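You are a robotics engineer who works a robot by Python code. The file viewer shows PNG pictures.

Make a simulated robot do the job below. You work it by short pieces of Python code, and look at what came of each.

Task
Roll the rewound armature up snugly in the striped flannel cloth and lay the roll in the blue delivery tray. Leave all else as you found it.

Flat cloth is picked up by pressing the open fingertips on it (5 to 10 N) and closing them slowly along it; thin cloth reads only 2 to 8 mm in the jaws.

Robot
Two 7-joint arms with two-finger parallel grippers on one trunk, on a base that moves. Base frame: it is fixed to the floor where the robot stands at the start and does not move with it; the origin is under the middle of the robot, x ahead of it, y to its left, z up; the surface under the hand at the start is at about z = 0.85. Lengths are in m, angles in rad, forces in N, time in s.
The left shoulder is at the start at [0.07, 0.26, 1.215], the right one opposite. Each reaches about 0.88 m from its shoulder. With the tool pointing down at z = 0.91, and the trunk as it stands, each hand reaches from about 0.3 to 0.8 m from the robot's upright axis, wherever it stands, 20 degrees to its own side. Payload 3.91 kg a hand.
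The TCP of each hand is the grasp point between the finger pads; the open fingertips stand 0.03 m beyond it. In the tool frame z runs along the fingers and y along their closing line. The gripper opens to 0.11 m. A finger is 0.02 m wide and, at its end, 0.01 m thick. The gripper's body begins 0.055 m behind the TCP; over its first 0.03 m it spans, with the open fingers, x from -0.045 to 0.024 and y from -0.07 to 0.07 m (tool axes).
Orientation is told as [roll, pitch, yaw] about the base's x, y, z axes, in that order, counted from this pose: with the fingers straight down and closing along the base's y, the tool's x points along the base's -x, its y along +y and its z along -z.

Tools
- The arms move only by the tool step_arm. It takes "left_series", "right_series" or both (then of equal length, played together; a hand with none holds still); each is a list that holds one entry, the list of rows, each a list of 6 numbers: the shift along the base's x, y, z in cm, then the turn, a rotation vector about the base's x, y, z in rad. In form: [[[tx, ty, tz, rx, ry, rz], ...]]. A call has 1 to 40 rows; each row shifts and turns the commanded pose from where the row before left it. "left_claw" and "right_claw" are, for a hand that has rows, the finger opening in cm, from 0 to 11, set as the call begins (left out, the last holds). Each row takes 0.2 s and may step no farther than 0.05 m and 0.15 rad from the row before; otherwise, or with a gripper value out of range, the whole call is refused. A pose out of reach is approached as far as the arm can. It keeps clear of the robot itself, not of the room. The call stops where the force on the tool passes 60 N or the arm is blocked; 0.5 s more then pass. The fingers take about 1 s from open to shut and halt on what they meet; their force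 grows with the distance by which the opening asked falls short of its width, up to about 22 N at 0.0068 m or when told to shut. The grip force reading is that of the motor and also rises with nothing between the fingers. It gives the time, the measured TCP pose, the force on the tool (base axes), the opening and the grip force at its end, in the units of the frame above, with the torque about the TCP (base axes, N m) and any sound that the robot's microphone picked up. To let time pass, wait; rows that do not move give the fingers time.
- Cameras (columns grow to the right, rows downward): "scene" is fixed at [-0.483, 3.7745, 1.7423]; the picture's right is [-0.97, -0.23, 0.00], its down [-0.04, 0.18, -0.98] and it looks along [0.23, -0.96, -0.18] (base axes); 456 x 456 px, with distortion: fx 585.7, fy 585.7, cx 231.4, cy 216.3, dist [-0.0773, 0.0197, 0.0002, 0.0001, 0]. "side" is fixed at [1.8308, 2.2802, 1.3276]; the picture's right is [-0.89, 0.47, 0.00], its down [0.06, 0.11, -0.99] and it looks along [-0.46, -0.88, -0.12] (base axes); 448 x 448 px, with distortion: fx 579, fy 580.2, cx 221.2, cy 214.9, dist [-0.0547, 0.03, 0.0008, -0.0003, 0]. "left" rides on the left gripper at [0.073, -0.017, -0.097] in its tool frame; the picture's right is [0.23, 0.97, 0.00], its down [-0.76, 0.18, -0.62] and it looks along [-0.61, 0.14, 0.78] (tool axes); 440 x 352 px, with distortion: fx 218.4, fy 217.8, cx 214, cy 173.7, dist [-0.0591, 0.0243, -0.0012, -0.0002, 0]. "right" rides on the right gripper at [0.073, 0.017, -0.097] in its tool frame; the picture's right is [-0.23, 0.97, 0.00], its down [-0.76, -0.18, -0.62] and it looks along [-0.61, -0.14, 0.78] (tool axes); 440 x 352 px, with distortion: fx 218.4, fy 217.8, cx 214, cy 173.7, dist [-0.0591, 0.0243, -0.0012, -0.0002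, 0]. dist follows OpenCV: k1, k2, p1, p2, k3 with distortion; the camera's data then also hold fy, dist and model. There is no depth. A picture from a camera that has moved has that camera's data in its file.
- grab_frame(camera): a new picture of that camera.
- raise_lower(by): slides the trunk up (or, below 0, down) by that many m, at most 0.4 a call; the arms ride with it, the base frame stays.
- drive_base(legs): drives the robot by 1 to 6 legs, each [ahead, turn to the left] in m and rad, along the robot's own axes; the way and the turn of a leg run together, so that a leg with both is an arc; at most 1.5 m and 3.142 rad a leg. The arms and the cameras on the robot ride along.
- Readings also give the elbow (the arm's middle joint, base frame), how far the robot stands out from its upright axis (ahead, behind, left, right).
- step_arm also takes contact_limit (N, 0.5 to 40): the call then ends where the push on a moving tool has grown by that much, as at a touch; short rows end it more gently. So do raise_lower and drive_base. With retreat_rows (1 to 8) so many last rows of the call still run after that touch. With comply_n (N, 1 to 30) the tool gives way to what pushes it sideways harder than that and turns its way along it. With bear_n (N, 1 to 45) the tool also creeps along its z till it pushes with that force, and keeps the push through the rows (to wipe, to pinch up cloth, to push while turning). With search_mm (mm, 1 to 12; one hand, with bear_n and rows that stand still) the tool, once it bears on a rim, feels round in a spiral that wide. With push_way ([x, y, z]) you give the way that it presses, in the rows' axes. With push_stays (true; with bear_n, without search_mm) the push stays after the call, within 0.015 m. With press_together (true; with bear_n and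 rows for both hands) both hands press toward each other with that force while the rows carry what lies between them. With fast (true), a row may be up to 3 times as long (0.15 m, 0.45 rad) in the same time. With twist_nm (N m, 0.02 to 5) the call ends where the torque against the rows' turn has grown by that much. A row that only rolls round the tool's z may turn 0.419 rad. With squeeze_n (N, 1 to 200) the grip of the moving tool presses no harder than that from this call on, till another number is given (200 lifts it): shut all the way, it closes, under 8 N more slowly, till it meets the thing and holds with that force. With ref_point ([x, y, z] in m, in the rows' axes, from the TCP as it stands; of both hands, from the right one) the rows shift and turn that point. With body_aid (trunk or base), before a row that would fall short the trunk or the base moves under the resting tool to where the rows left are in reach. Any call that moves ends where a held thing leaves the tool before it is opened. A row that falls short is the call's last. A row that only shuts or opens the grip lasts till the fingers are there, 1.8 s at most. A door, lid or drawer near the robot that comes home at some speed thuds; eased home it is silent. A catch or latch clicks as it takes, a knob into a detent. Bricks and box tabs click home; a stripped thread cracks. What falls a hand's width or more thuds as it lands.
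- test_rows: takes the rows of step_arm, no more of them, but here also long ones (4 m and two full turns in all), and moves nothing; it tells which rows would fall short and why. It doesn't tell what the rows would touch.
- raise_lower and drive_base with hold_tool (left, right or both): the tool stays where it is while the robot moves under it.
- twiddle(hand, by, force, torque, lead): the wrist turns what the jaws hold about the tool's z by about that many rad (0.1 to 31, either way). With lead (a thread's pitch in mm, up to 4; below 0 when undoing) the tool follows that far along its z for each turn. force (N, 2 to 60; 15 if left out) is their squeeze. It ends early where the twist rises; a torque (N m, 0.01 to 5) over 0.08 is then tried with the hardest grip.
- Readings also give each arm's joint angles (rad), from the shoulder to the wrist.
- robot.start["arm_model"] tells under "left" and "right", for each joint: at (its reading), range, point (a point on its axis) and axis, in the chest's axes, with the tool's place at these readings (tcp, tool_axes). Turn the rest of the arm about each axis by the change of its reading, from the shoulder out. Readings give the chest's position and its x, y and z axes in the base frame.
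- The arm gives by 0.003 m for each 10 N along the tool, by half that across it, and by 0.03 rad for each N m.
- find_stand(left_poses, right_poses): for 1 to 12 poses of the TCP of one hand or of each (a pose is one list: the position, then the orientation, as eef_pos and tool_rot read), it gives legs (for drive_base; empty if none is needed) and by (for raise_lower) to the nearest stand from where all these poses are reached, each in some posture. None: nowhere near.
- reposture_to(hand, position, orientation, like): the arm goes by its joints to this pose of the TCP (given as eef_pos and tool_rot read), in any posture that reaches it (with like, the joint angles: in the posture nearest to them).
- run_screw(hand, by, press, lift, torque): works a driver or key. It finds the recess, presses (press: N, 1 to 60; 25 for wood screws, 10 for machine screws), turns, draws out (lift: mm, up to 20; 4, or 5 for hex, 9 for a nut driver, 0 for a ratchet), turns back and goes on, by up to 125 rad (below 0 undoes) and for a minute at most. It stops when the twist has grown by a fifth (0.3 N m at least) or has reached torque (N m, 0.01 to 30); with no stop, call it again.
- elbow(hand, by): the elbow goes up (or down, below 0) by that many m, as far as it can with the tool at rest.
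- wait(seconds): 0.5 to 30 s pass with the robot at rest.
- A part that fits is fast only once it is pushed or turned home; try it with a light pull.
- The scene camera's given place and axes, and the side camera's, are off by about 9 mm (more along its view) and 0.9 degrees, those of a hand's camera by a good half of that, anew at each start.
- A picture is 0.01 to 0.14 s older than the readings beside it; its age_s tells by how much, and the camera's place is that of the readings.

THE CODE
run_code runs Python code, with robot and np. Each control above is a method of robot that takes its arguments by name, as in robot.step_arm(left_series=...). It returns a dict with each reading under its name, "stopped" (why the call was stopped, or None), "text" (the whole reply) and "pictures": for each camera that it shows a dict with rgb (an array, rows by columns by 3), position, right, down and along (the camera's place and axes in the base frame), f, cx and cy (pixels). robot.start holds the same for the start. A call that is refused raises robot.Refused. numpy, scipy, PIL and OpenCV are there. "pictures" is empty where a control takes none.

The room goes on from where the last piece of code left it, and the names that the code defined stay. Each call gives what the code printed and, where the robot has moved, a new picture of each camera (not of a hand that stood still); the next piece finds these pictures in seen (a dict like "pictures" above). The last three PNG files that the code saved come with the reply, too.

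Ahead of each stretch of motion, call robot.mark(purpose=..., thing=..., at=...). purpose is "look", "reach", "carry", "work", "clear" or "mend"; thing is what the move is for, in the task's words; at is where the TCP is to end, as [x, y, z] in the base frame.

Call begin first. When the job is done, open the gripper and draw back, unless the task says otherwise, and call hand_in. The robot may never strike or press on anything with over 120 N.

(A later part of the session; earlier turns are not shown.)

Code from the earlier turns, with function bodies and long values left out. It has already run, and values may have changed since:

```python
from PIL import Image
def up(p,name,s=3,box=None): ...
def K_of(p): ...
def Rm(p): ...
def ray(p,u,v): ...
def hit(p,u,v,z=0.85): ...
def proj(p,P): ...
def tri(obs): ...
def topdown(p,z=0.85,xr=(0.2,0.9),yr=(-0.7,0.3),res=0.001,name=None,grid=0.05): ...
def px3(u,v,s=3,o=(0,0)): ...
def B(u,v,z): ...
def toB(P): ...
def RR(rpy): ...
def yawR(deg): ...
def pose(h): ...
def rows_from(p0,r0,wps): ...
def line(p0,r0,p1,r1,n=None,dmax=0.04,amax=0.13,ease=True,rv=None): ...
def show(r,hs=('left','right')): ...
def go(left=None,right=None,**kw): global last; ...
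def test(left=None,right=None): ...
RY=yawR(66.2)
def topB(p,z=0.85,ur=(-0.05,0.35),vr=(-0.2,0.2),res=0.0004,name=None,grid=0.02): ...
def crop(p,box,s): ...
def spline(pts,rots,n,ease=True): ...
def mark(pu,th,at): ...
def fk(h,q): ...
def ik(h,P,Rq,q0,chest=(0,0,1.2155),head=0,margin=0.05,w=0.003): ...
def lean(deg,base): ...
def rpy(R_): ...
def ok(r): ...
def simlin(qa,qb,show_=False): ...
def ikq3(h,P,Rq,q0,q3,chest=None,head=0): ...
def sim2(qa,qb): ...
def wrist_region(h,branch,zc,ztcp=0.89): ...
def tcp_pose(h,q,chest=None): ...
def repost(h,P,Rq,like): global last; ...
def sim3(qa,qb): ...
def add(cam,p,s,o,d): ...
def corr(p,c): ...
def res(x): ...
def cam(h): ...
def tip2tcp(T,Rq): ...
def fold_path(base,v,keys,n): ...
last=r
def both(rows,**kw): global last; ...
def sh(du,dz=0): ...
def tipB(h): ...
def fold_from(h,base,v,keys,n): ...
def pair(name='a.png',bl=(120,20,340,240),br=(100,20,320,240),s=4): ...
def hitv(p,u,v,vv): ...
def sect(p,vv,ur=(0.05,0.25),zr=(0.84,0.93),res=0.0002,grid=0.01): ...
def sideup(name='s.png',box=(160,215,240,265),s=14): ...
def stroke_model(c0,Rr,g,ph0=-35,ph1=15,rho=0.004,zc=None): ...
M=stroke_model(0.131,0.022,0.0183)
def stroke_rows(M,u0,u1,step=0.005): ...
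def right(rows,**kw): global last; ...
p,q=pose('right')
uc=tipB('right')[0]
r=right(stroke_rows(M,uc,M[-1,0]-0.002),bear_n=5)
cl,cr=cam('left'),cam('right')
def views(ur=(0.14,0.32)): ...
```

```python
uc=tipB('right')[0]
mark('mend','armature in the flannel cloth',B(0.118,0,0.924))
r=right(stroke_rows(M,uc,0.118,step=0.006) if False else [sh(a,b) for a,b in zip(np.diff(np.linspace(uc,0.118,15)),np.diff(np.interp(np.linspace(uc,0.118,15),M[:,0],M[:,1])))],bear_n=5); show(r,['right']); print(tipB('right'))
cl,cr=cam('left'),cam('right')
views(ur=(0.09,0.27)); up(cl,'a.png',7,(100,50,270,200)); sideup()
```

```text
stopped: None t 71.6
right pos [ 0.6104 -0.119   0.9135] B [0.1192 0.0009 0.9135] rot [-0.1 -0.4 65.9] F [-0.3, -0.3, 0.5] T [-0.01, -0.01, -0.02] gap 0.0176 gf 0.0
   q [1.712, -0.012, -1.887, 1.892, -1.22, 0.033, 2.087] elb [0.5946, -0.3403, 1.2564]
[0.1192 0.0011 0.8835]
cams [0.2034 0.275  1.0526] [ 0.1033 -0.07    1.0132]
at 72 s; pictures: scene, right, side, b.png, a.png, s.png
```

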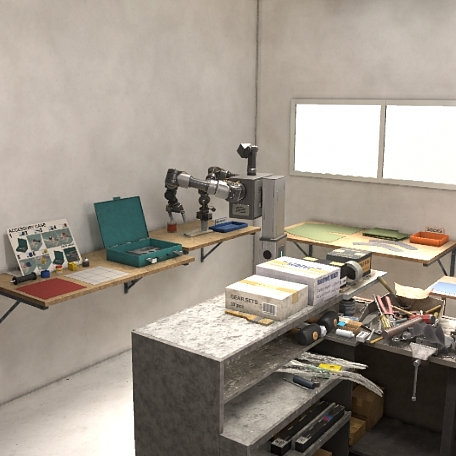

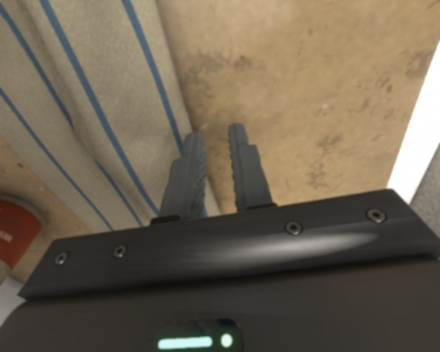

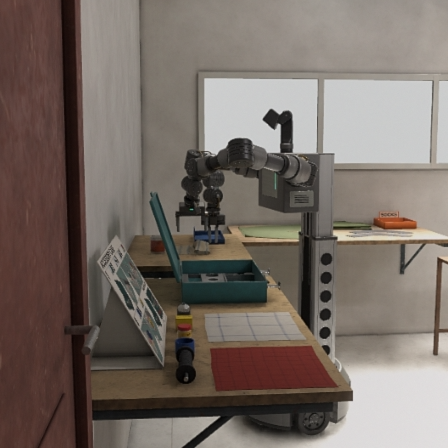

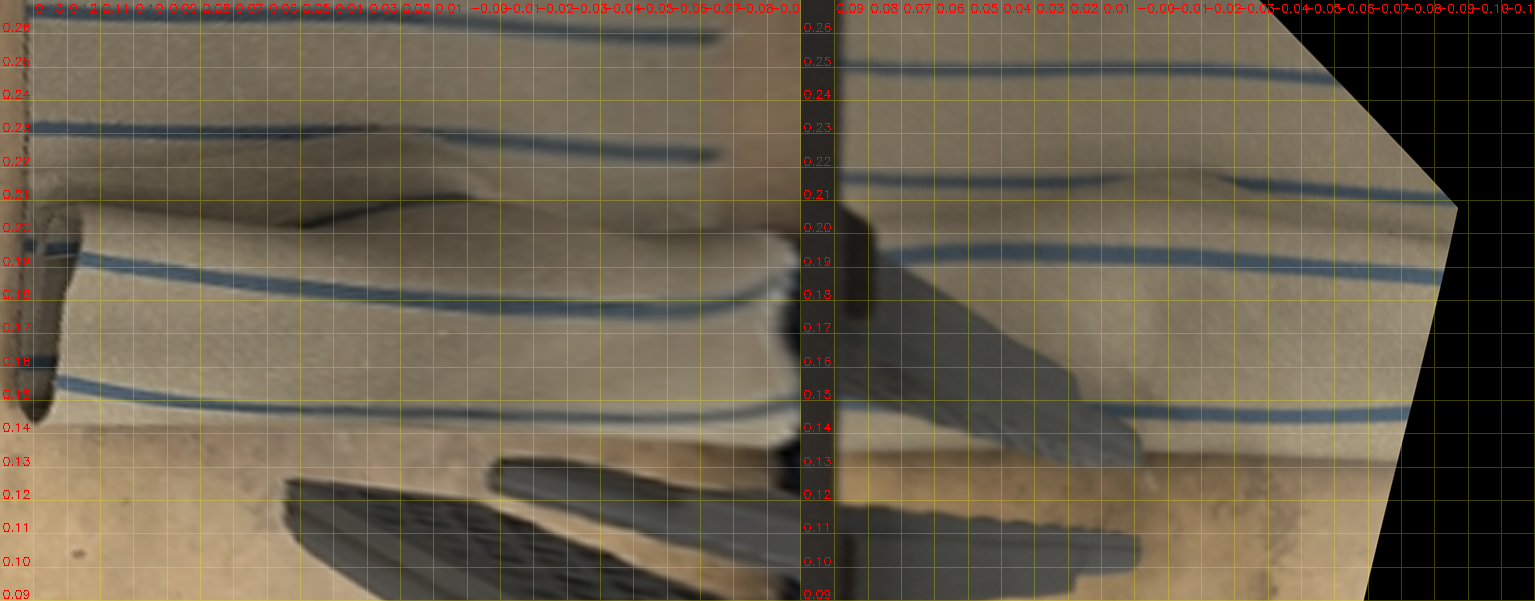

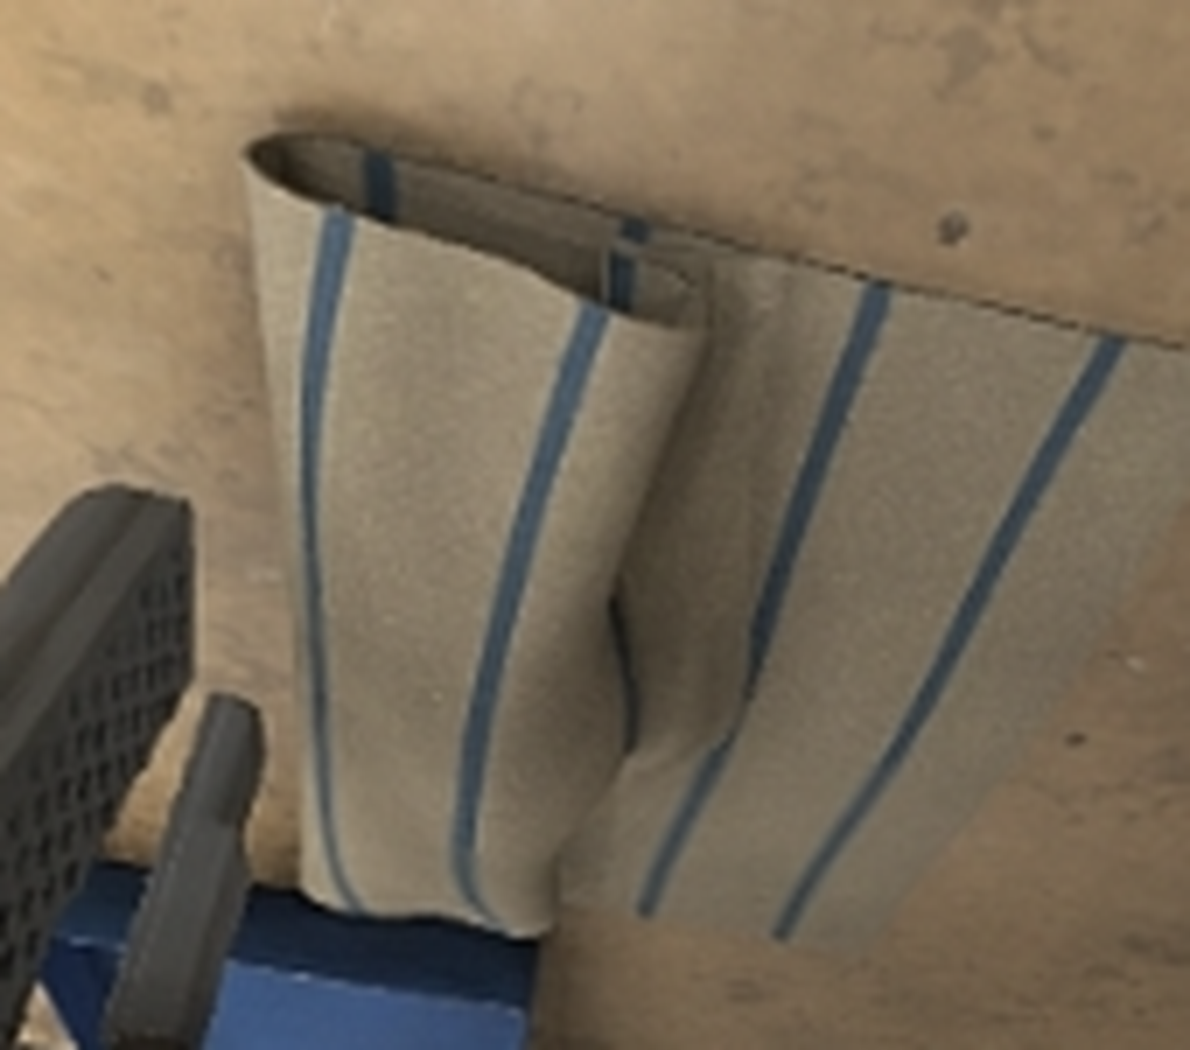

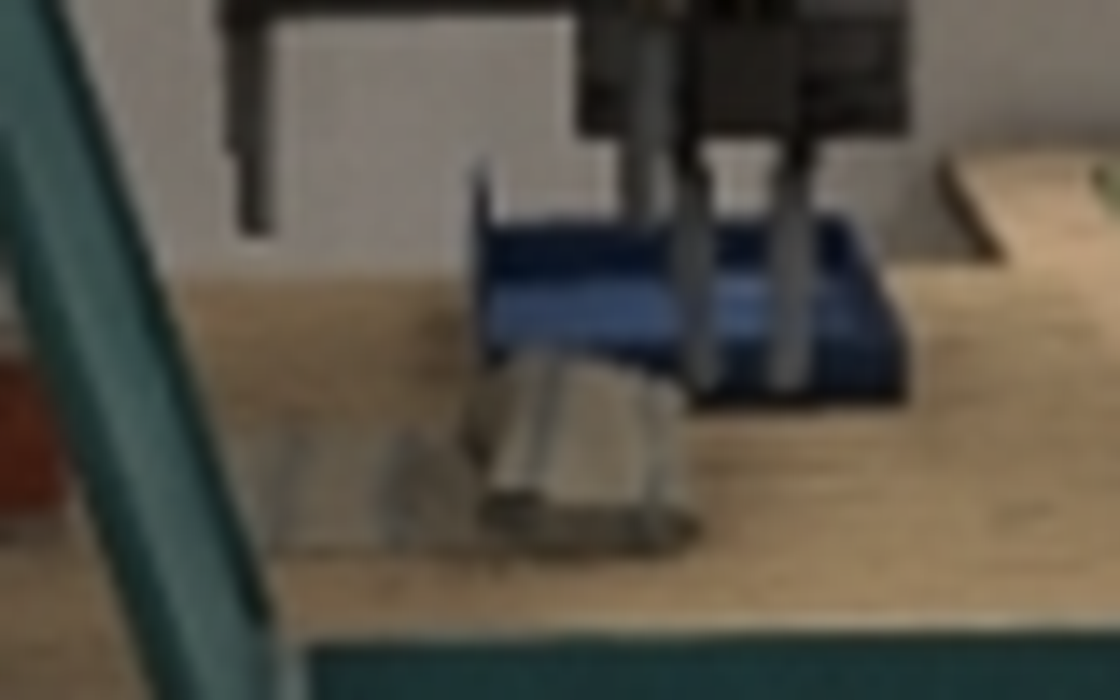

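```python
p,q=pose('right')
mark('mend','armature in the flannel cloth',B(0.140,0,0.8965))
w=spline([p,B(0.116,0.001,0.935),B(0.135,0.001,0.945)],[q,RY,RY],4)
r=go(right=w); 
p,q=pose('right')
w=spline([p,B(0.163,0.001,0.943),B(0.170,0.001,0.925),B(0.170,0.001,0.8965)],[q,RY,RY,RY],9)
r=go(right=w,right_claw=9.6,contact_limit=8); show(r,['right']); print(tipB('right'))
cl,cr=cam('left'),cam('right')
views(ur=(0.09,0.27)); up(cl,'a.png',7,(100,50,270,200)); sideup()
```

```text
stopped: None t 76.2
right pos [ 0.6548 -0.14    0.8983] B [ 0.1683 -0.0004  0.8983] rot [-0.2  0.2 66.2] F [0.1, -0.5, -0.2] T [0.03, 0.04, 0.0] gap 0.0961 gf 0.2
   q [1.717, -0.007, -1.984, 1.719, -1.145, 0.084, 1.908] elb [0.5957, -0.3439, 1.2579]
[ 0.1684 -0.0005  0.8683]
cams [0.2035 0.2752 1.0524] [ 0.1535 -0.0674  0.9965]
at 76 s; pictures: scene, right, side, b.png, a.png, s.png
```

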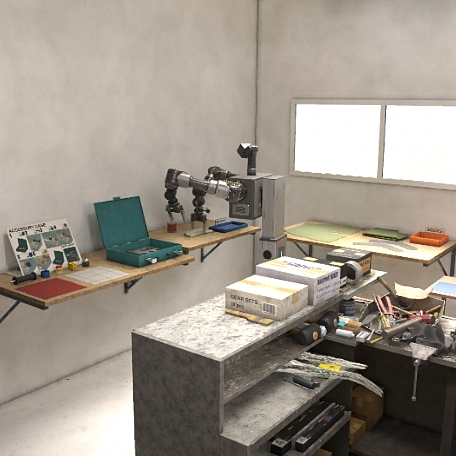

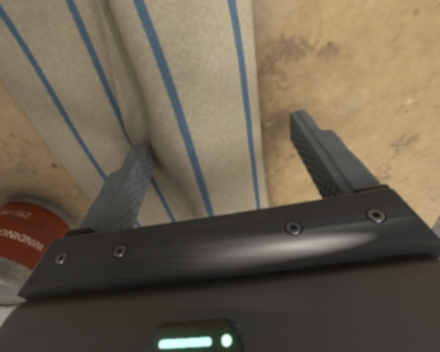

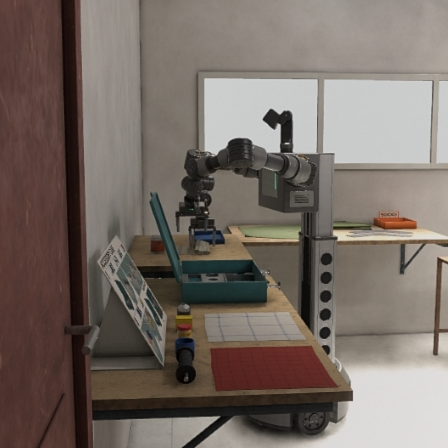

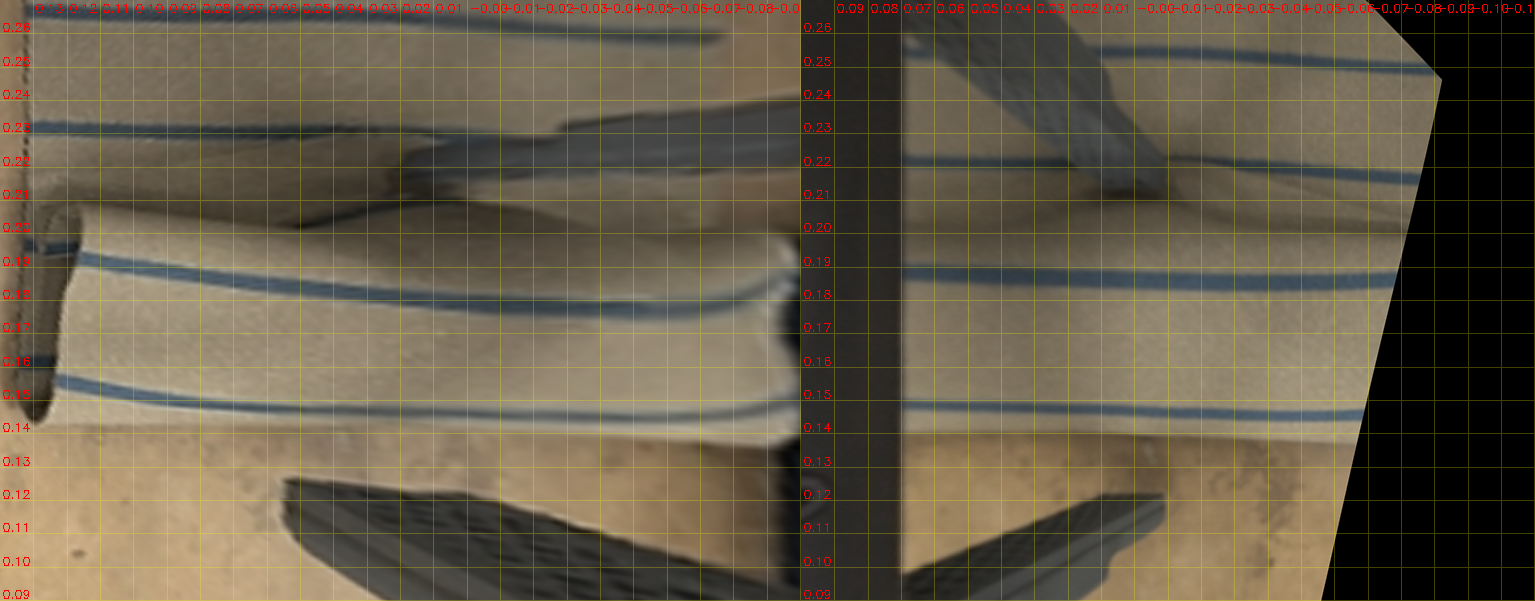

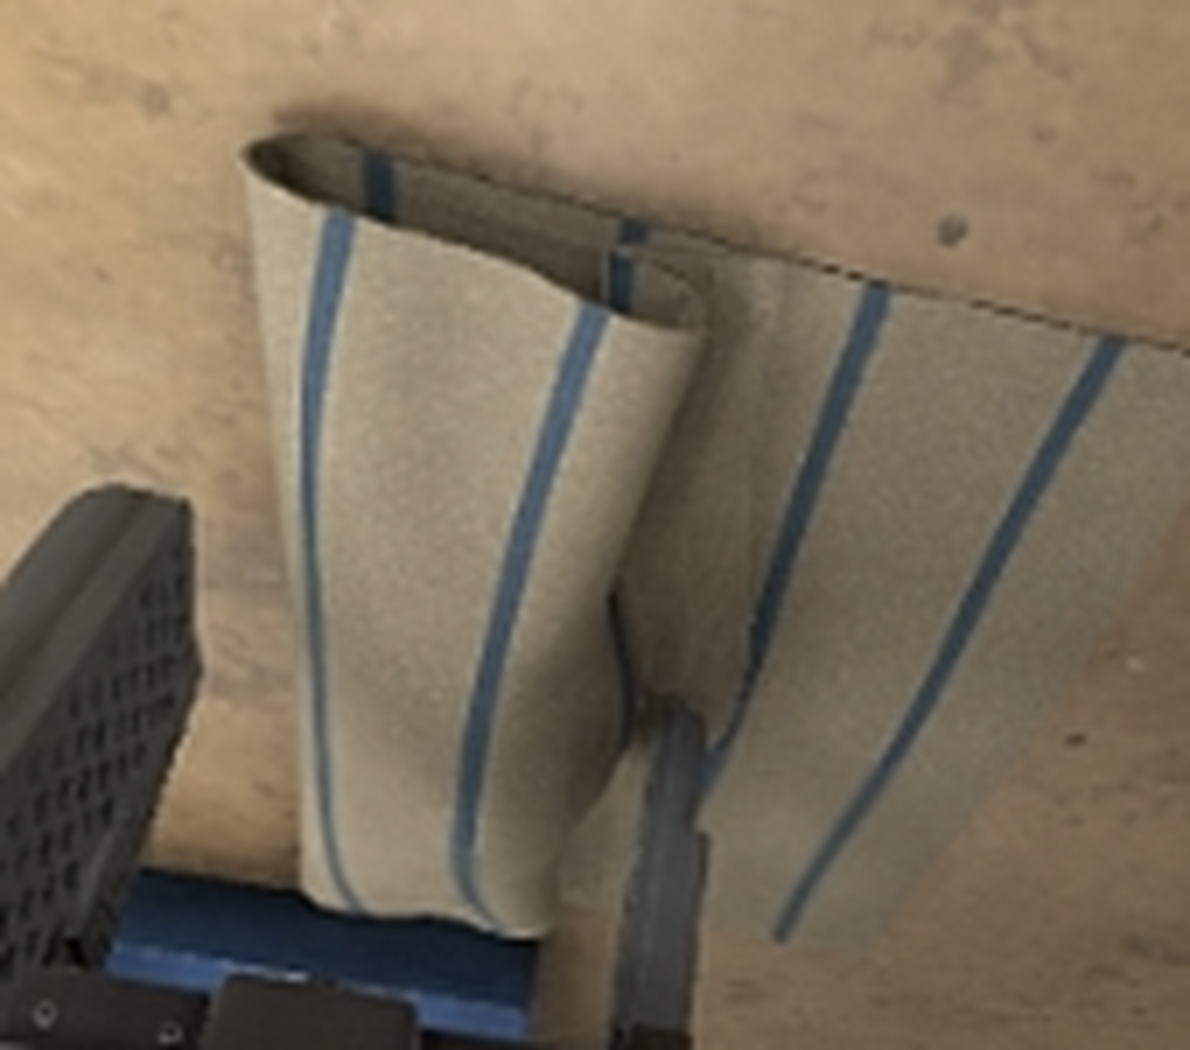

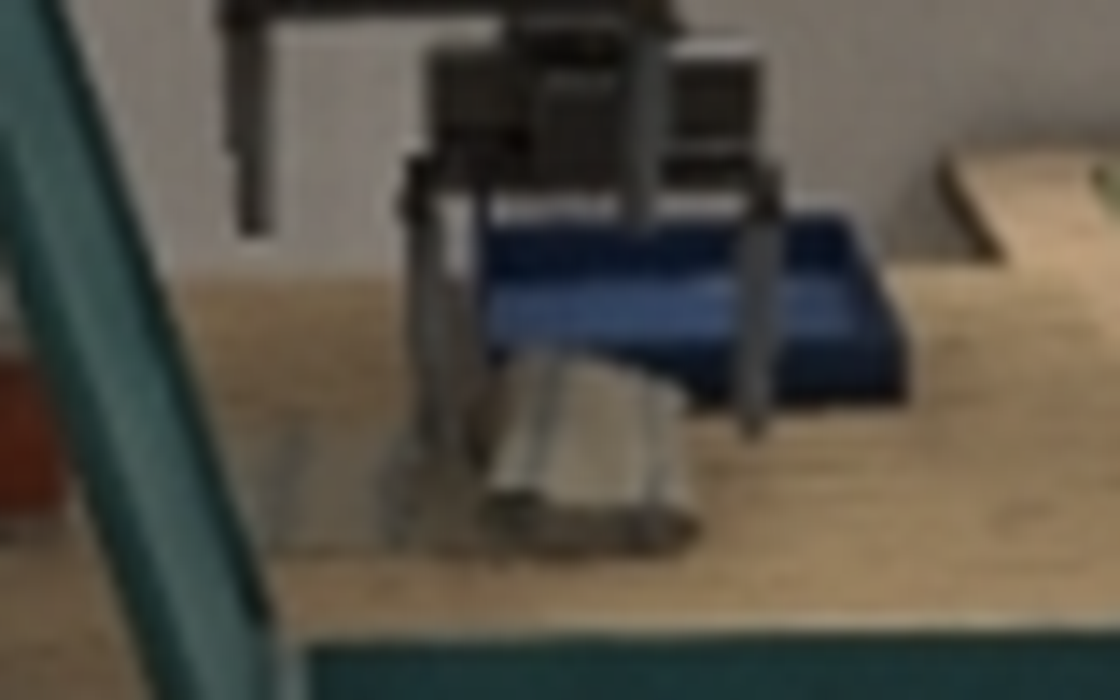

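```python
p,q=pose('right')
w=spline([p,B(0.166,0.0,0.8955),B(0.141,0.0,0.8955)],[q,RY,RY],8,ease=False)
r=go(right=w,contact_limit=8); show(r,['right']); print(tipB('right'))
cl,cr=cam('left'),cam('right')
views(ur=(0.09,0.27)); up(cl,'a.png',7,(100,50,270,200)); sideup()
```

```text
stopped: None t 78.3
right pos [ 0.6318 -0.1271  0.895 ] B [0.142  0.0021 0.895 ] rot [-0.3  0.2 66.2] F [1.0, -0.6, 0.7] T [-0.02, -0.08, 0.01] gap 0.0966 gf 1.3
   q [1.717, -0.026, -1.981, 1.801, -1.143, 0.047, 2.002] elb [0.5958, -0.338, 1.2586]
[0.1422 0.002  0.865 ]
cams [0.2036 0.2751 1.0524] [ 0.1255 -0.0681  0.9941]
at 78 s; pictures: scene, right, side, b.png, a.png, s.png
```

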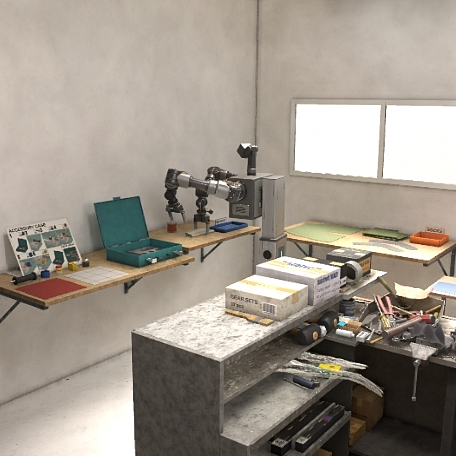

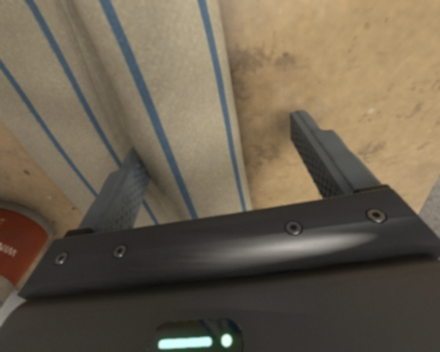

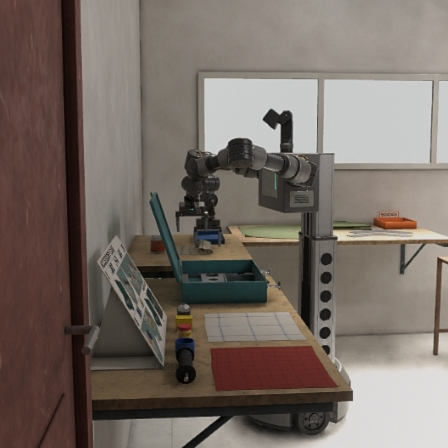

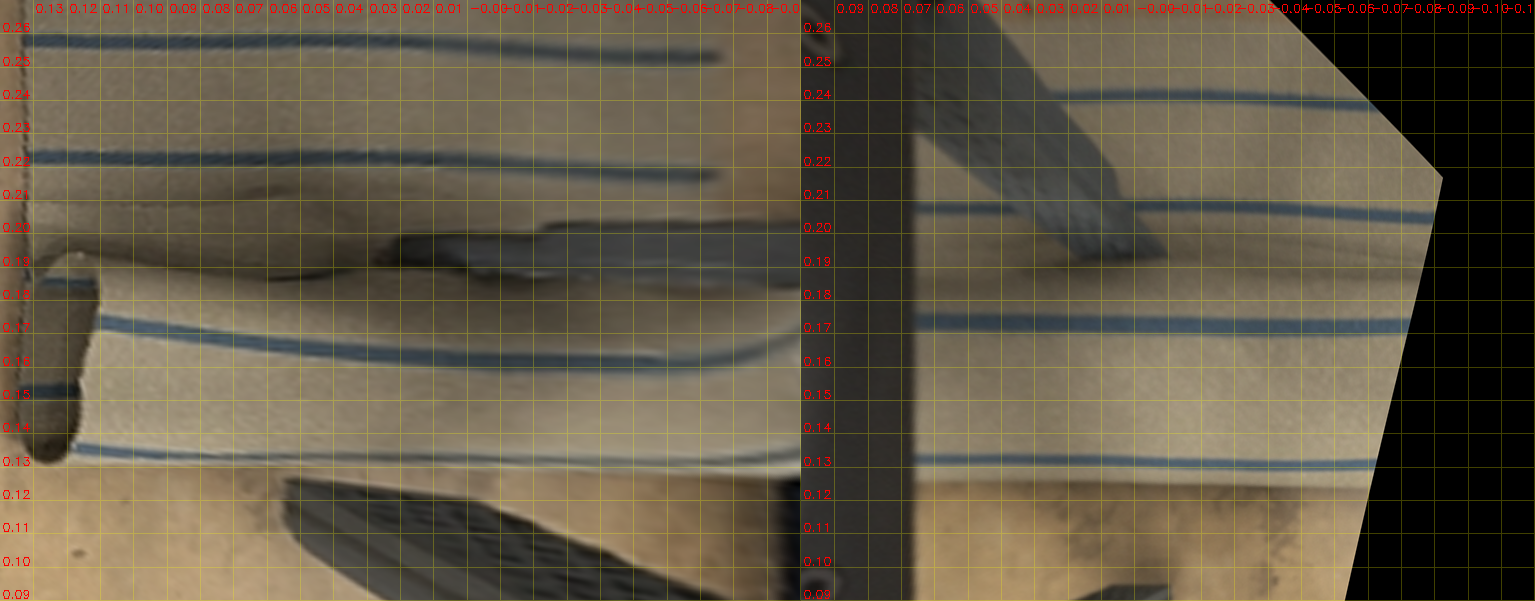

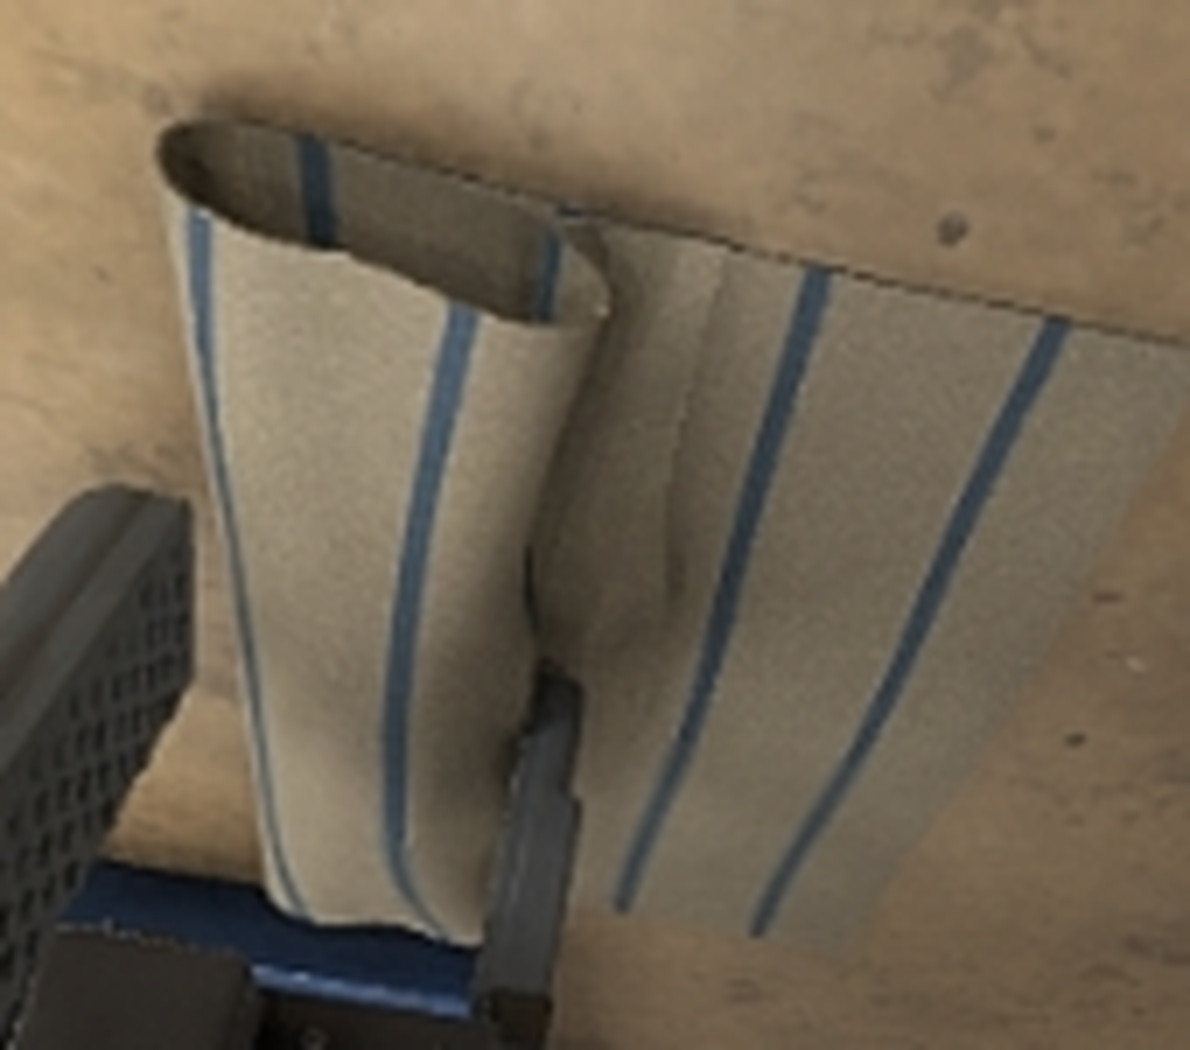

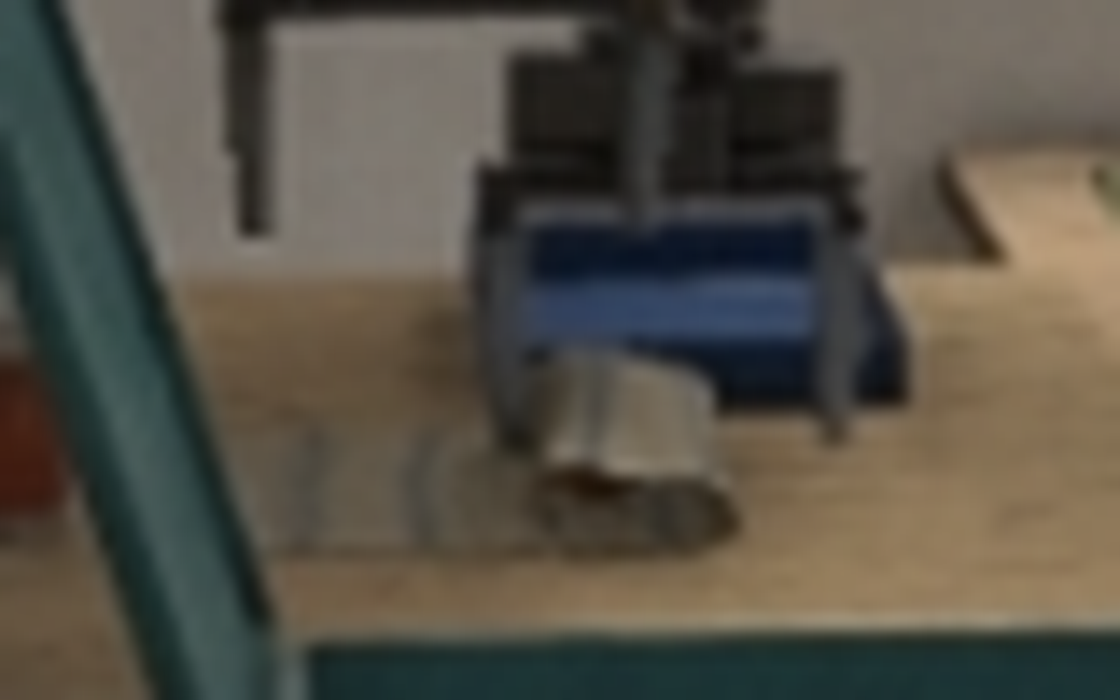

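```python
r=right([sh(0.002,0.0012),sh(0.002,0.0012),sh(0.002),sh(0.002),sh(0),sh(0),sh(0),sh(0)],right_claw=0,squeeze_n=7); show(r,['right']); print(tipB('right'))
cl,cr=cam('left'),cam('right')
views(ur=(0.07,0.25)); up(cl,'a.png',7,(100,50,270,200)); sideup()
```

```text
stopped: None t 80.3
right pos [ 0.639  -0.1309  0.8961] B [0.1502 0.0015 0.8961] rot [-0.3 -0.1 66.2] F [1.2, -0.8, 0.2] T [0.0, -0.02, -0.01] gap 0.0693 gf 0.5
   q [1.719, -0.016, -1.981, 1.782, -1.14, 0.058, 1.972] elb [0.5947, -0.3403, 1.2619]
[0.1503 0.0016 0.8661]
cams [0.2036 0.2751 1.0524] [ 0.1345 -0.0688  0.9949]
at 83 s; pictures: scene, right, side, b.png, a.png, s.png
```

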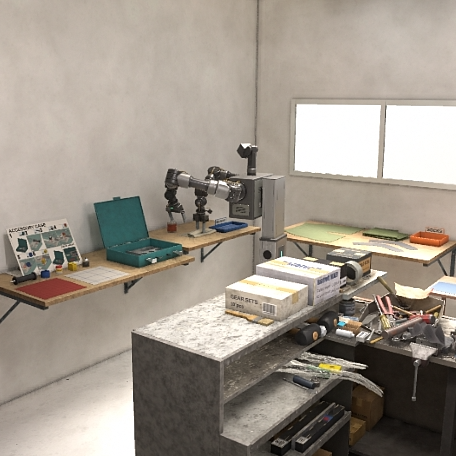

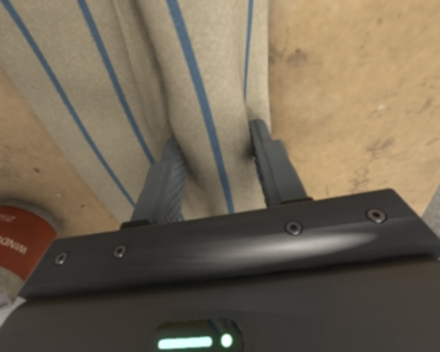

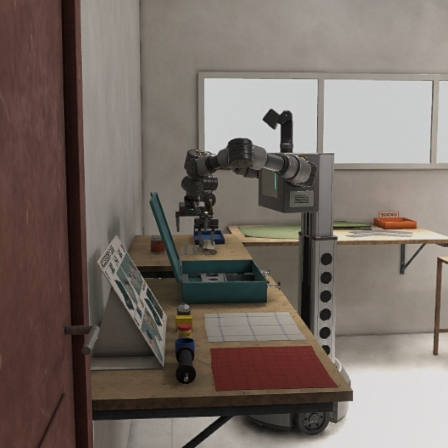

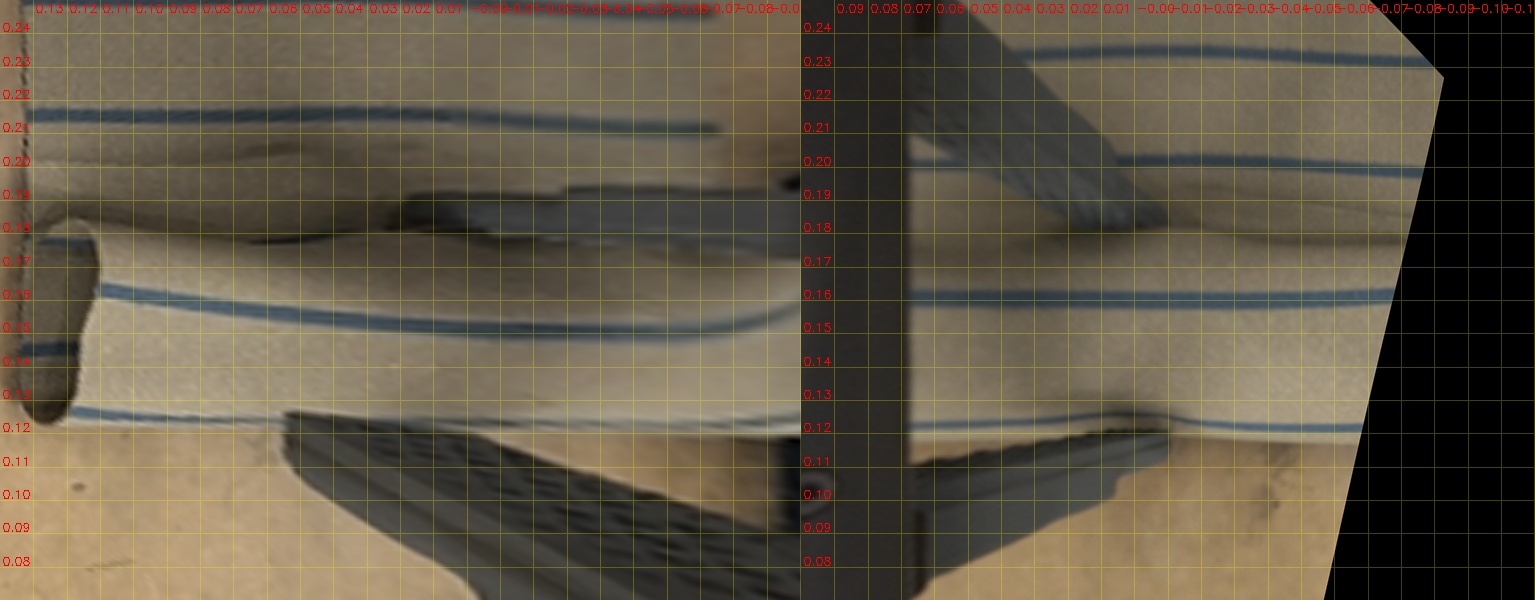

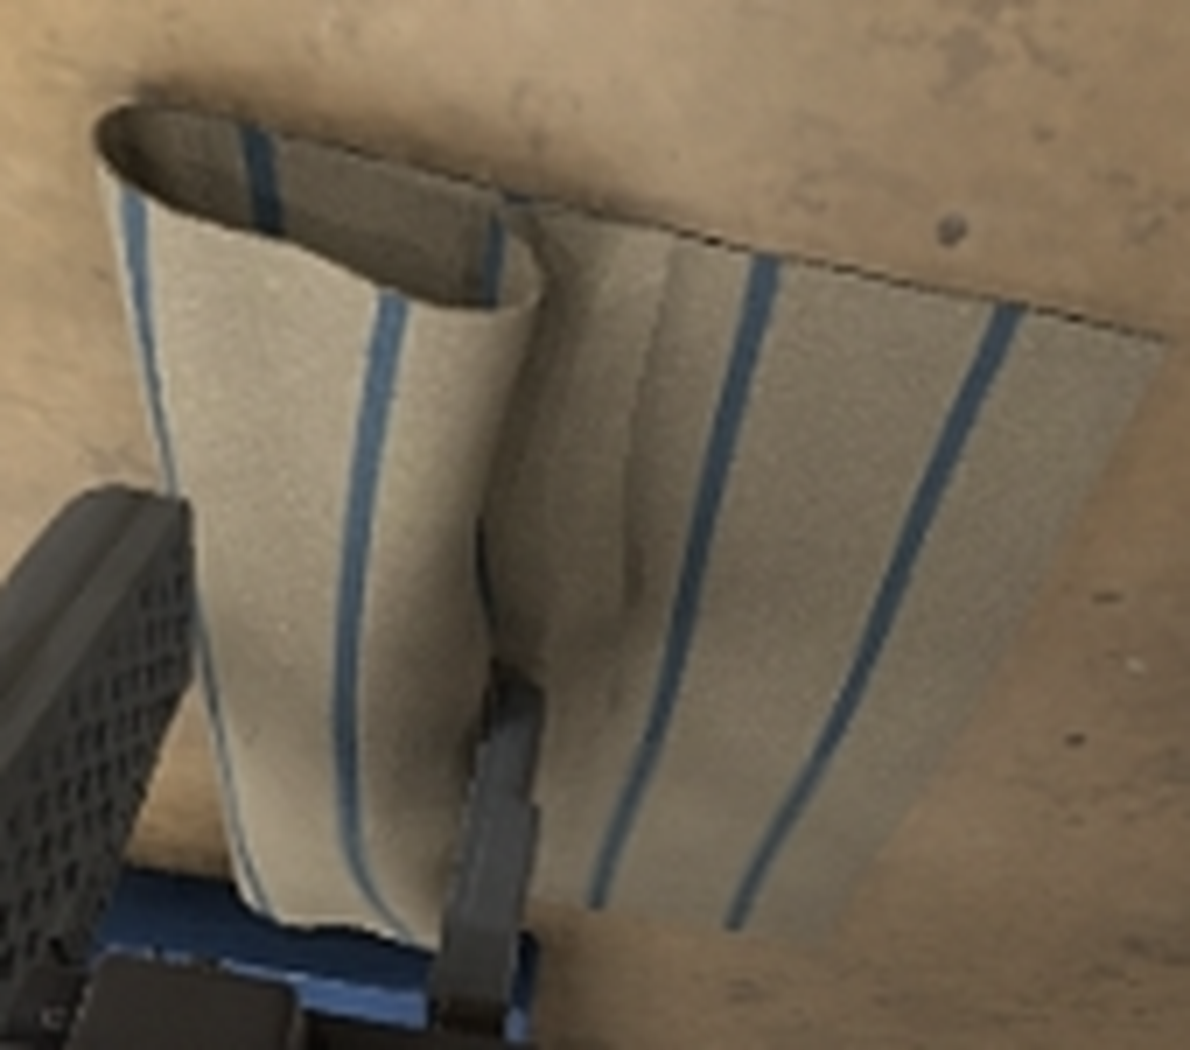

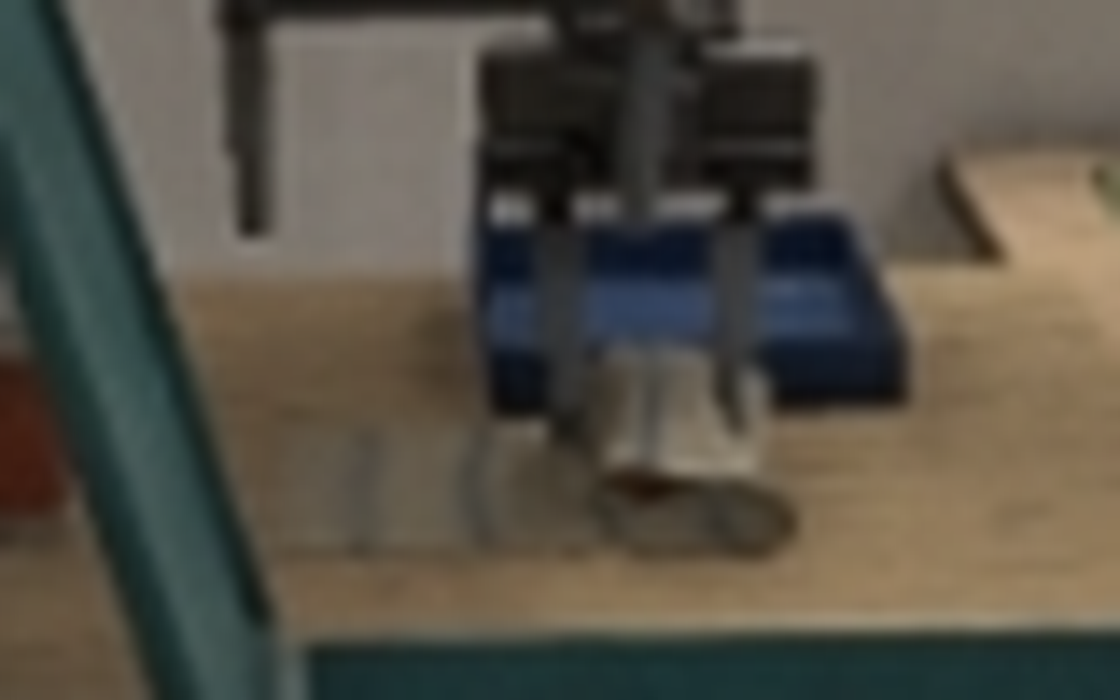

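```python
r=right([sh(0)]*3,right_claw=0,squeeze_n=18); show(r,['right']); print(tipB('right'))
cl,cr=cam('left'),cam('right')
views(ur=(0.07,0.25)); pair(bl=(100,50,250,200),br=(140,40,290,190),s=6); sideup()
```

```text
stopped: None t 83.4
right pos [ 0.639  -0.1311  0.8966] B [0.1502 0.0013 0.8966] rot [-0.3 -0.1 66. ] F [0.4, -1.0, 1.2] T [0.01, -0.02, 0.02] gap 0.0436 gf 17.5
   q [1.717, -0.016, -1.977, 1.78, -1.143, 0.059, 1.976] elb [0.5947, -0.3403, 1.2619]
[0.1504 0.0014 0.8666]
cams [0.2035 0.2751 1.0525] [ 0.135  -0.069   0.9952]
at 83 s; pictures: scene, side, b.png, a.png, s.png
```

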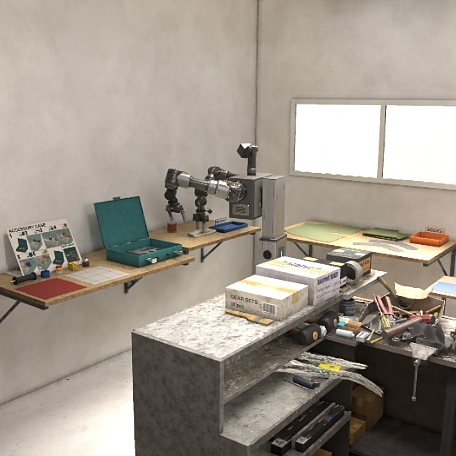

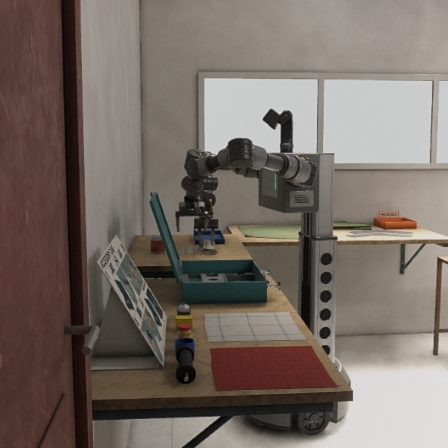

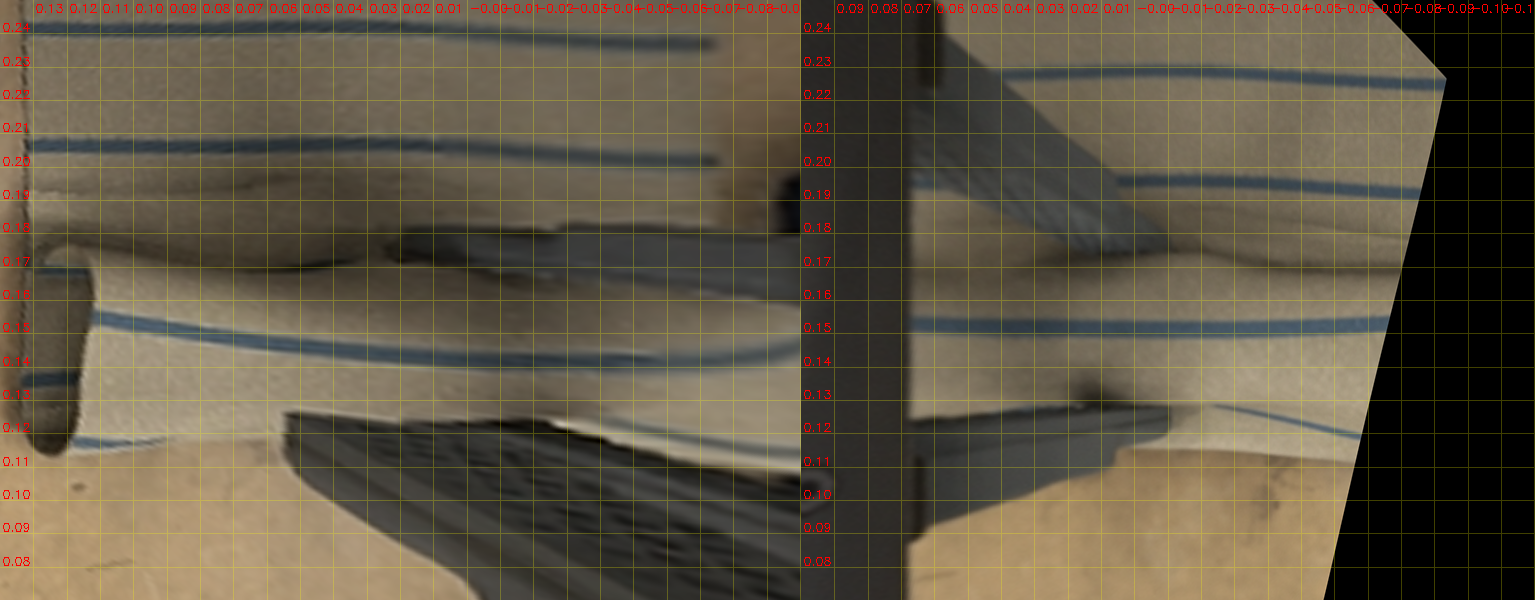

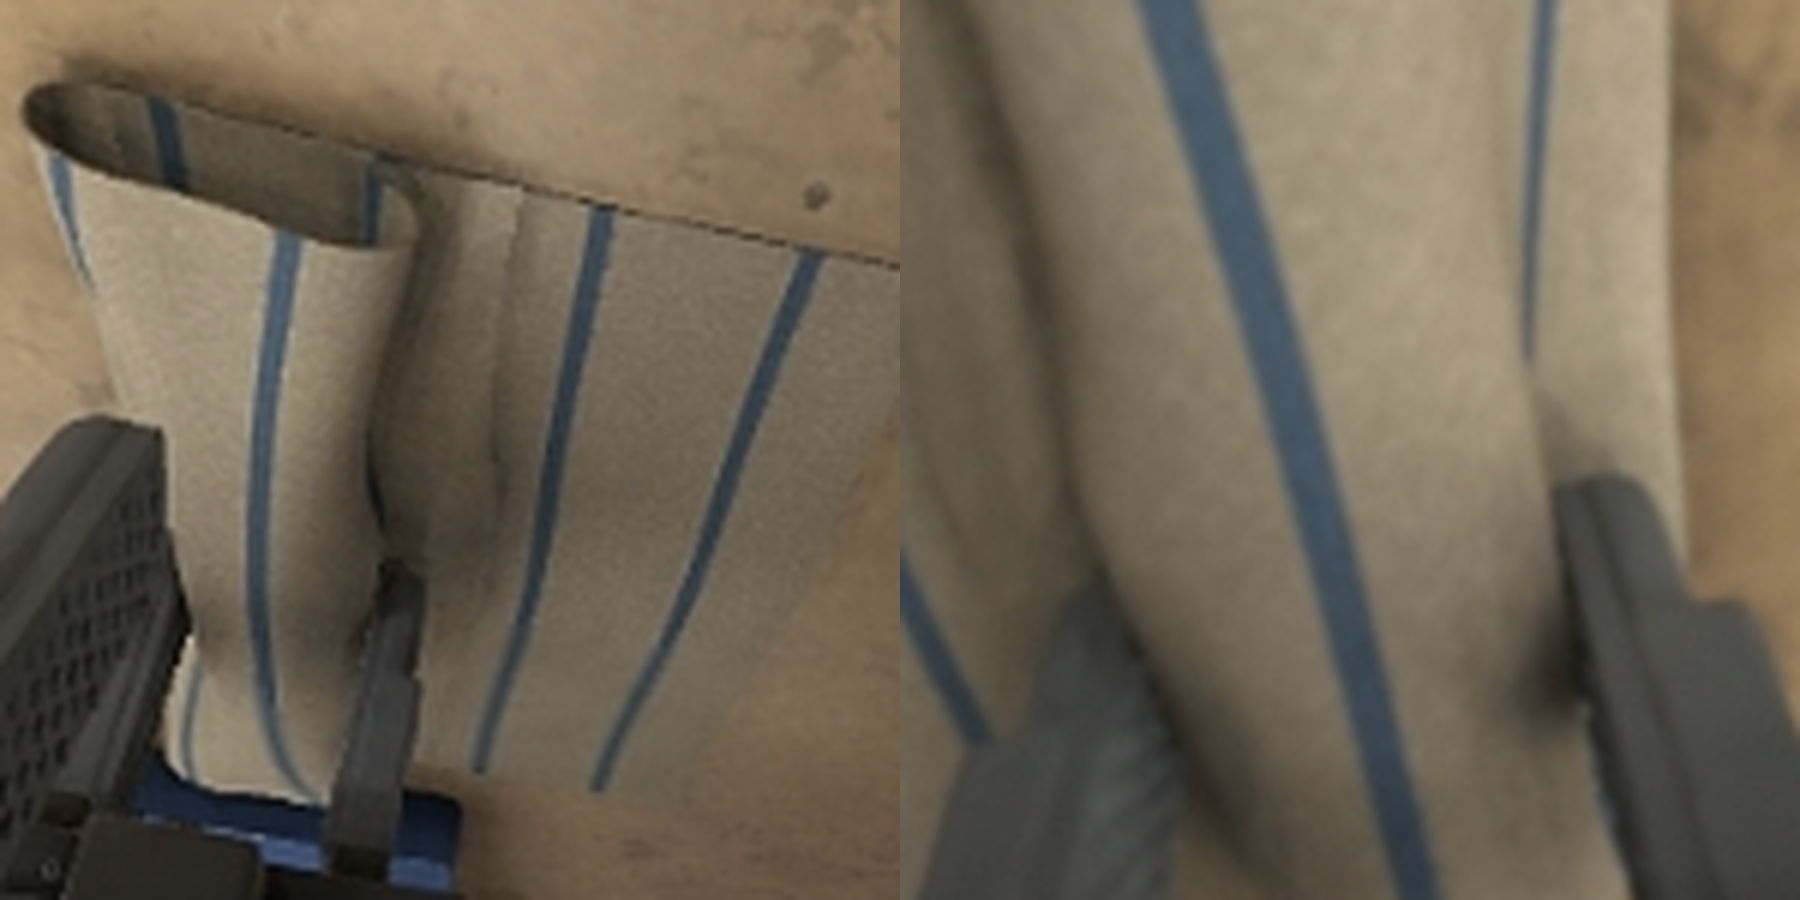

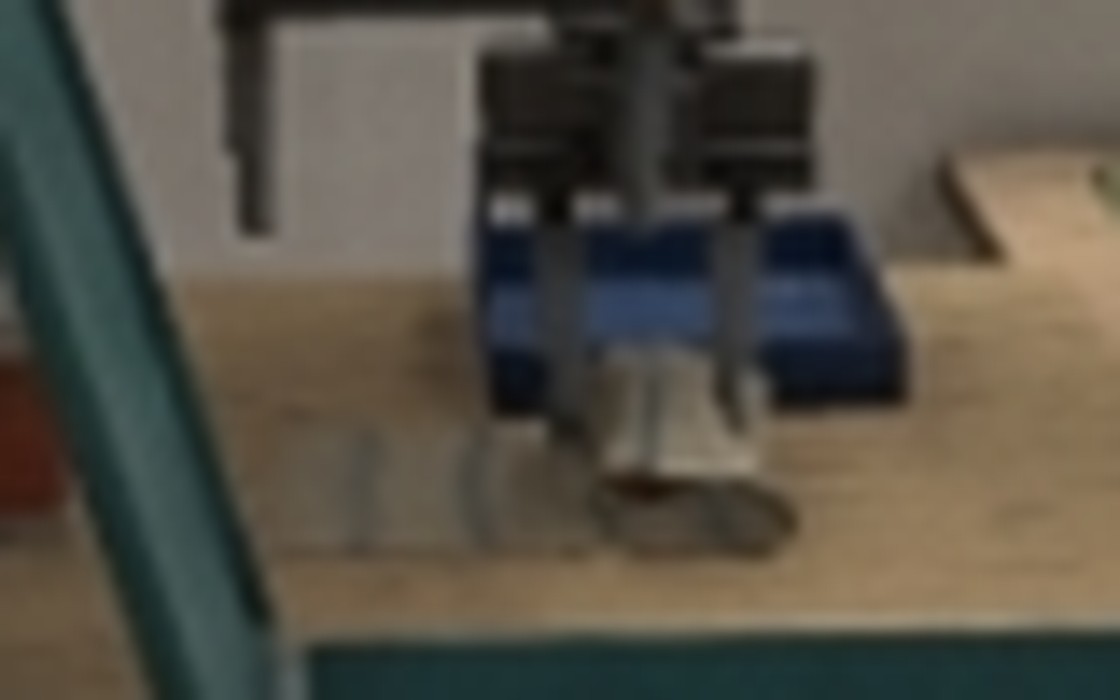

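```python
p,q=pose('right'); b0=toB(p)
w=spline([p,B(b0[0]-0.003,0.001,b0[2]+0.006),B(b0[0]-0.03,0.001,b0[2]+0.012),B(b0[0]-0.042,0.001,b0[2]+0.021)],[q,RY,RY,RY],10)
mark('mend','armature in the flannel cloth',w[-1][0])
r=go(right=w); show(r,['right']); print(tipB('right'))
cl,cr=cam('left'),cam('right')
views(ur=(0.05,0.23)); pair(bl=(80,45,230,195),br=(140,40,290,190),s=6); sideup(box=(170,215,250,265))
```

```text
stopped: None t 85.8
right pos [ 0.5995 -0.1128  0.9178] B [0.1067 0.0021 0.9178] rot [ 0.1  0.2 66.2] F [0.2, 0.4, -5.4] T [-0.02, -0.01, 0.03] gap 0.0433 gf 16.6
   q [1.763, -0.042, -1.925, 1.925, -1.168, 0.061, 2.138] elb [0.5905, -0.3304, 1.2766]
[0.1067 0.0021 0.8878]
cams [0.2037 0.275  1.0524] [ 0.092  -0.0679  1.016 ]
at 86 s; pictures: scene, right, side, b.png, a.png, s.png
```

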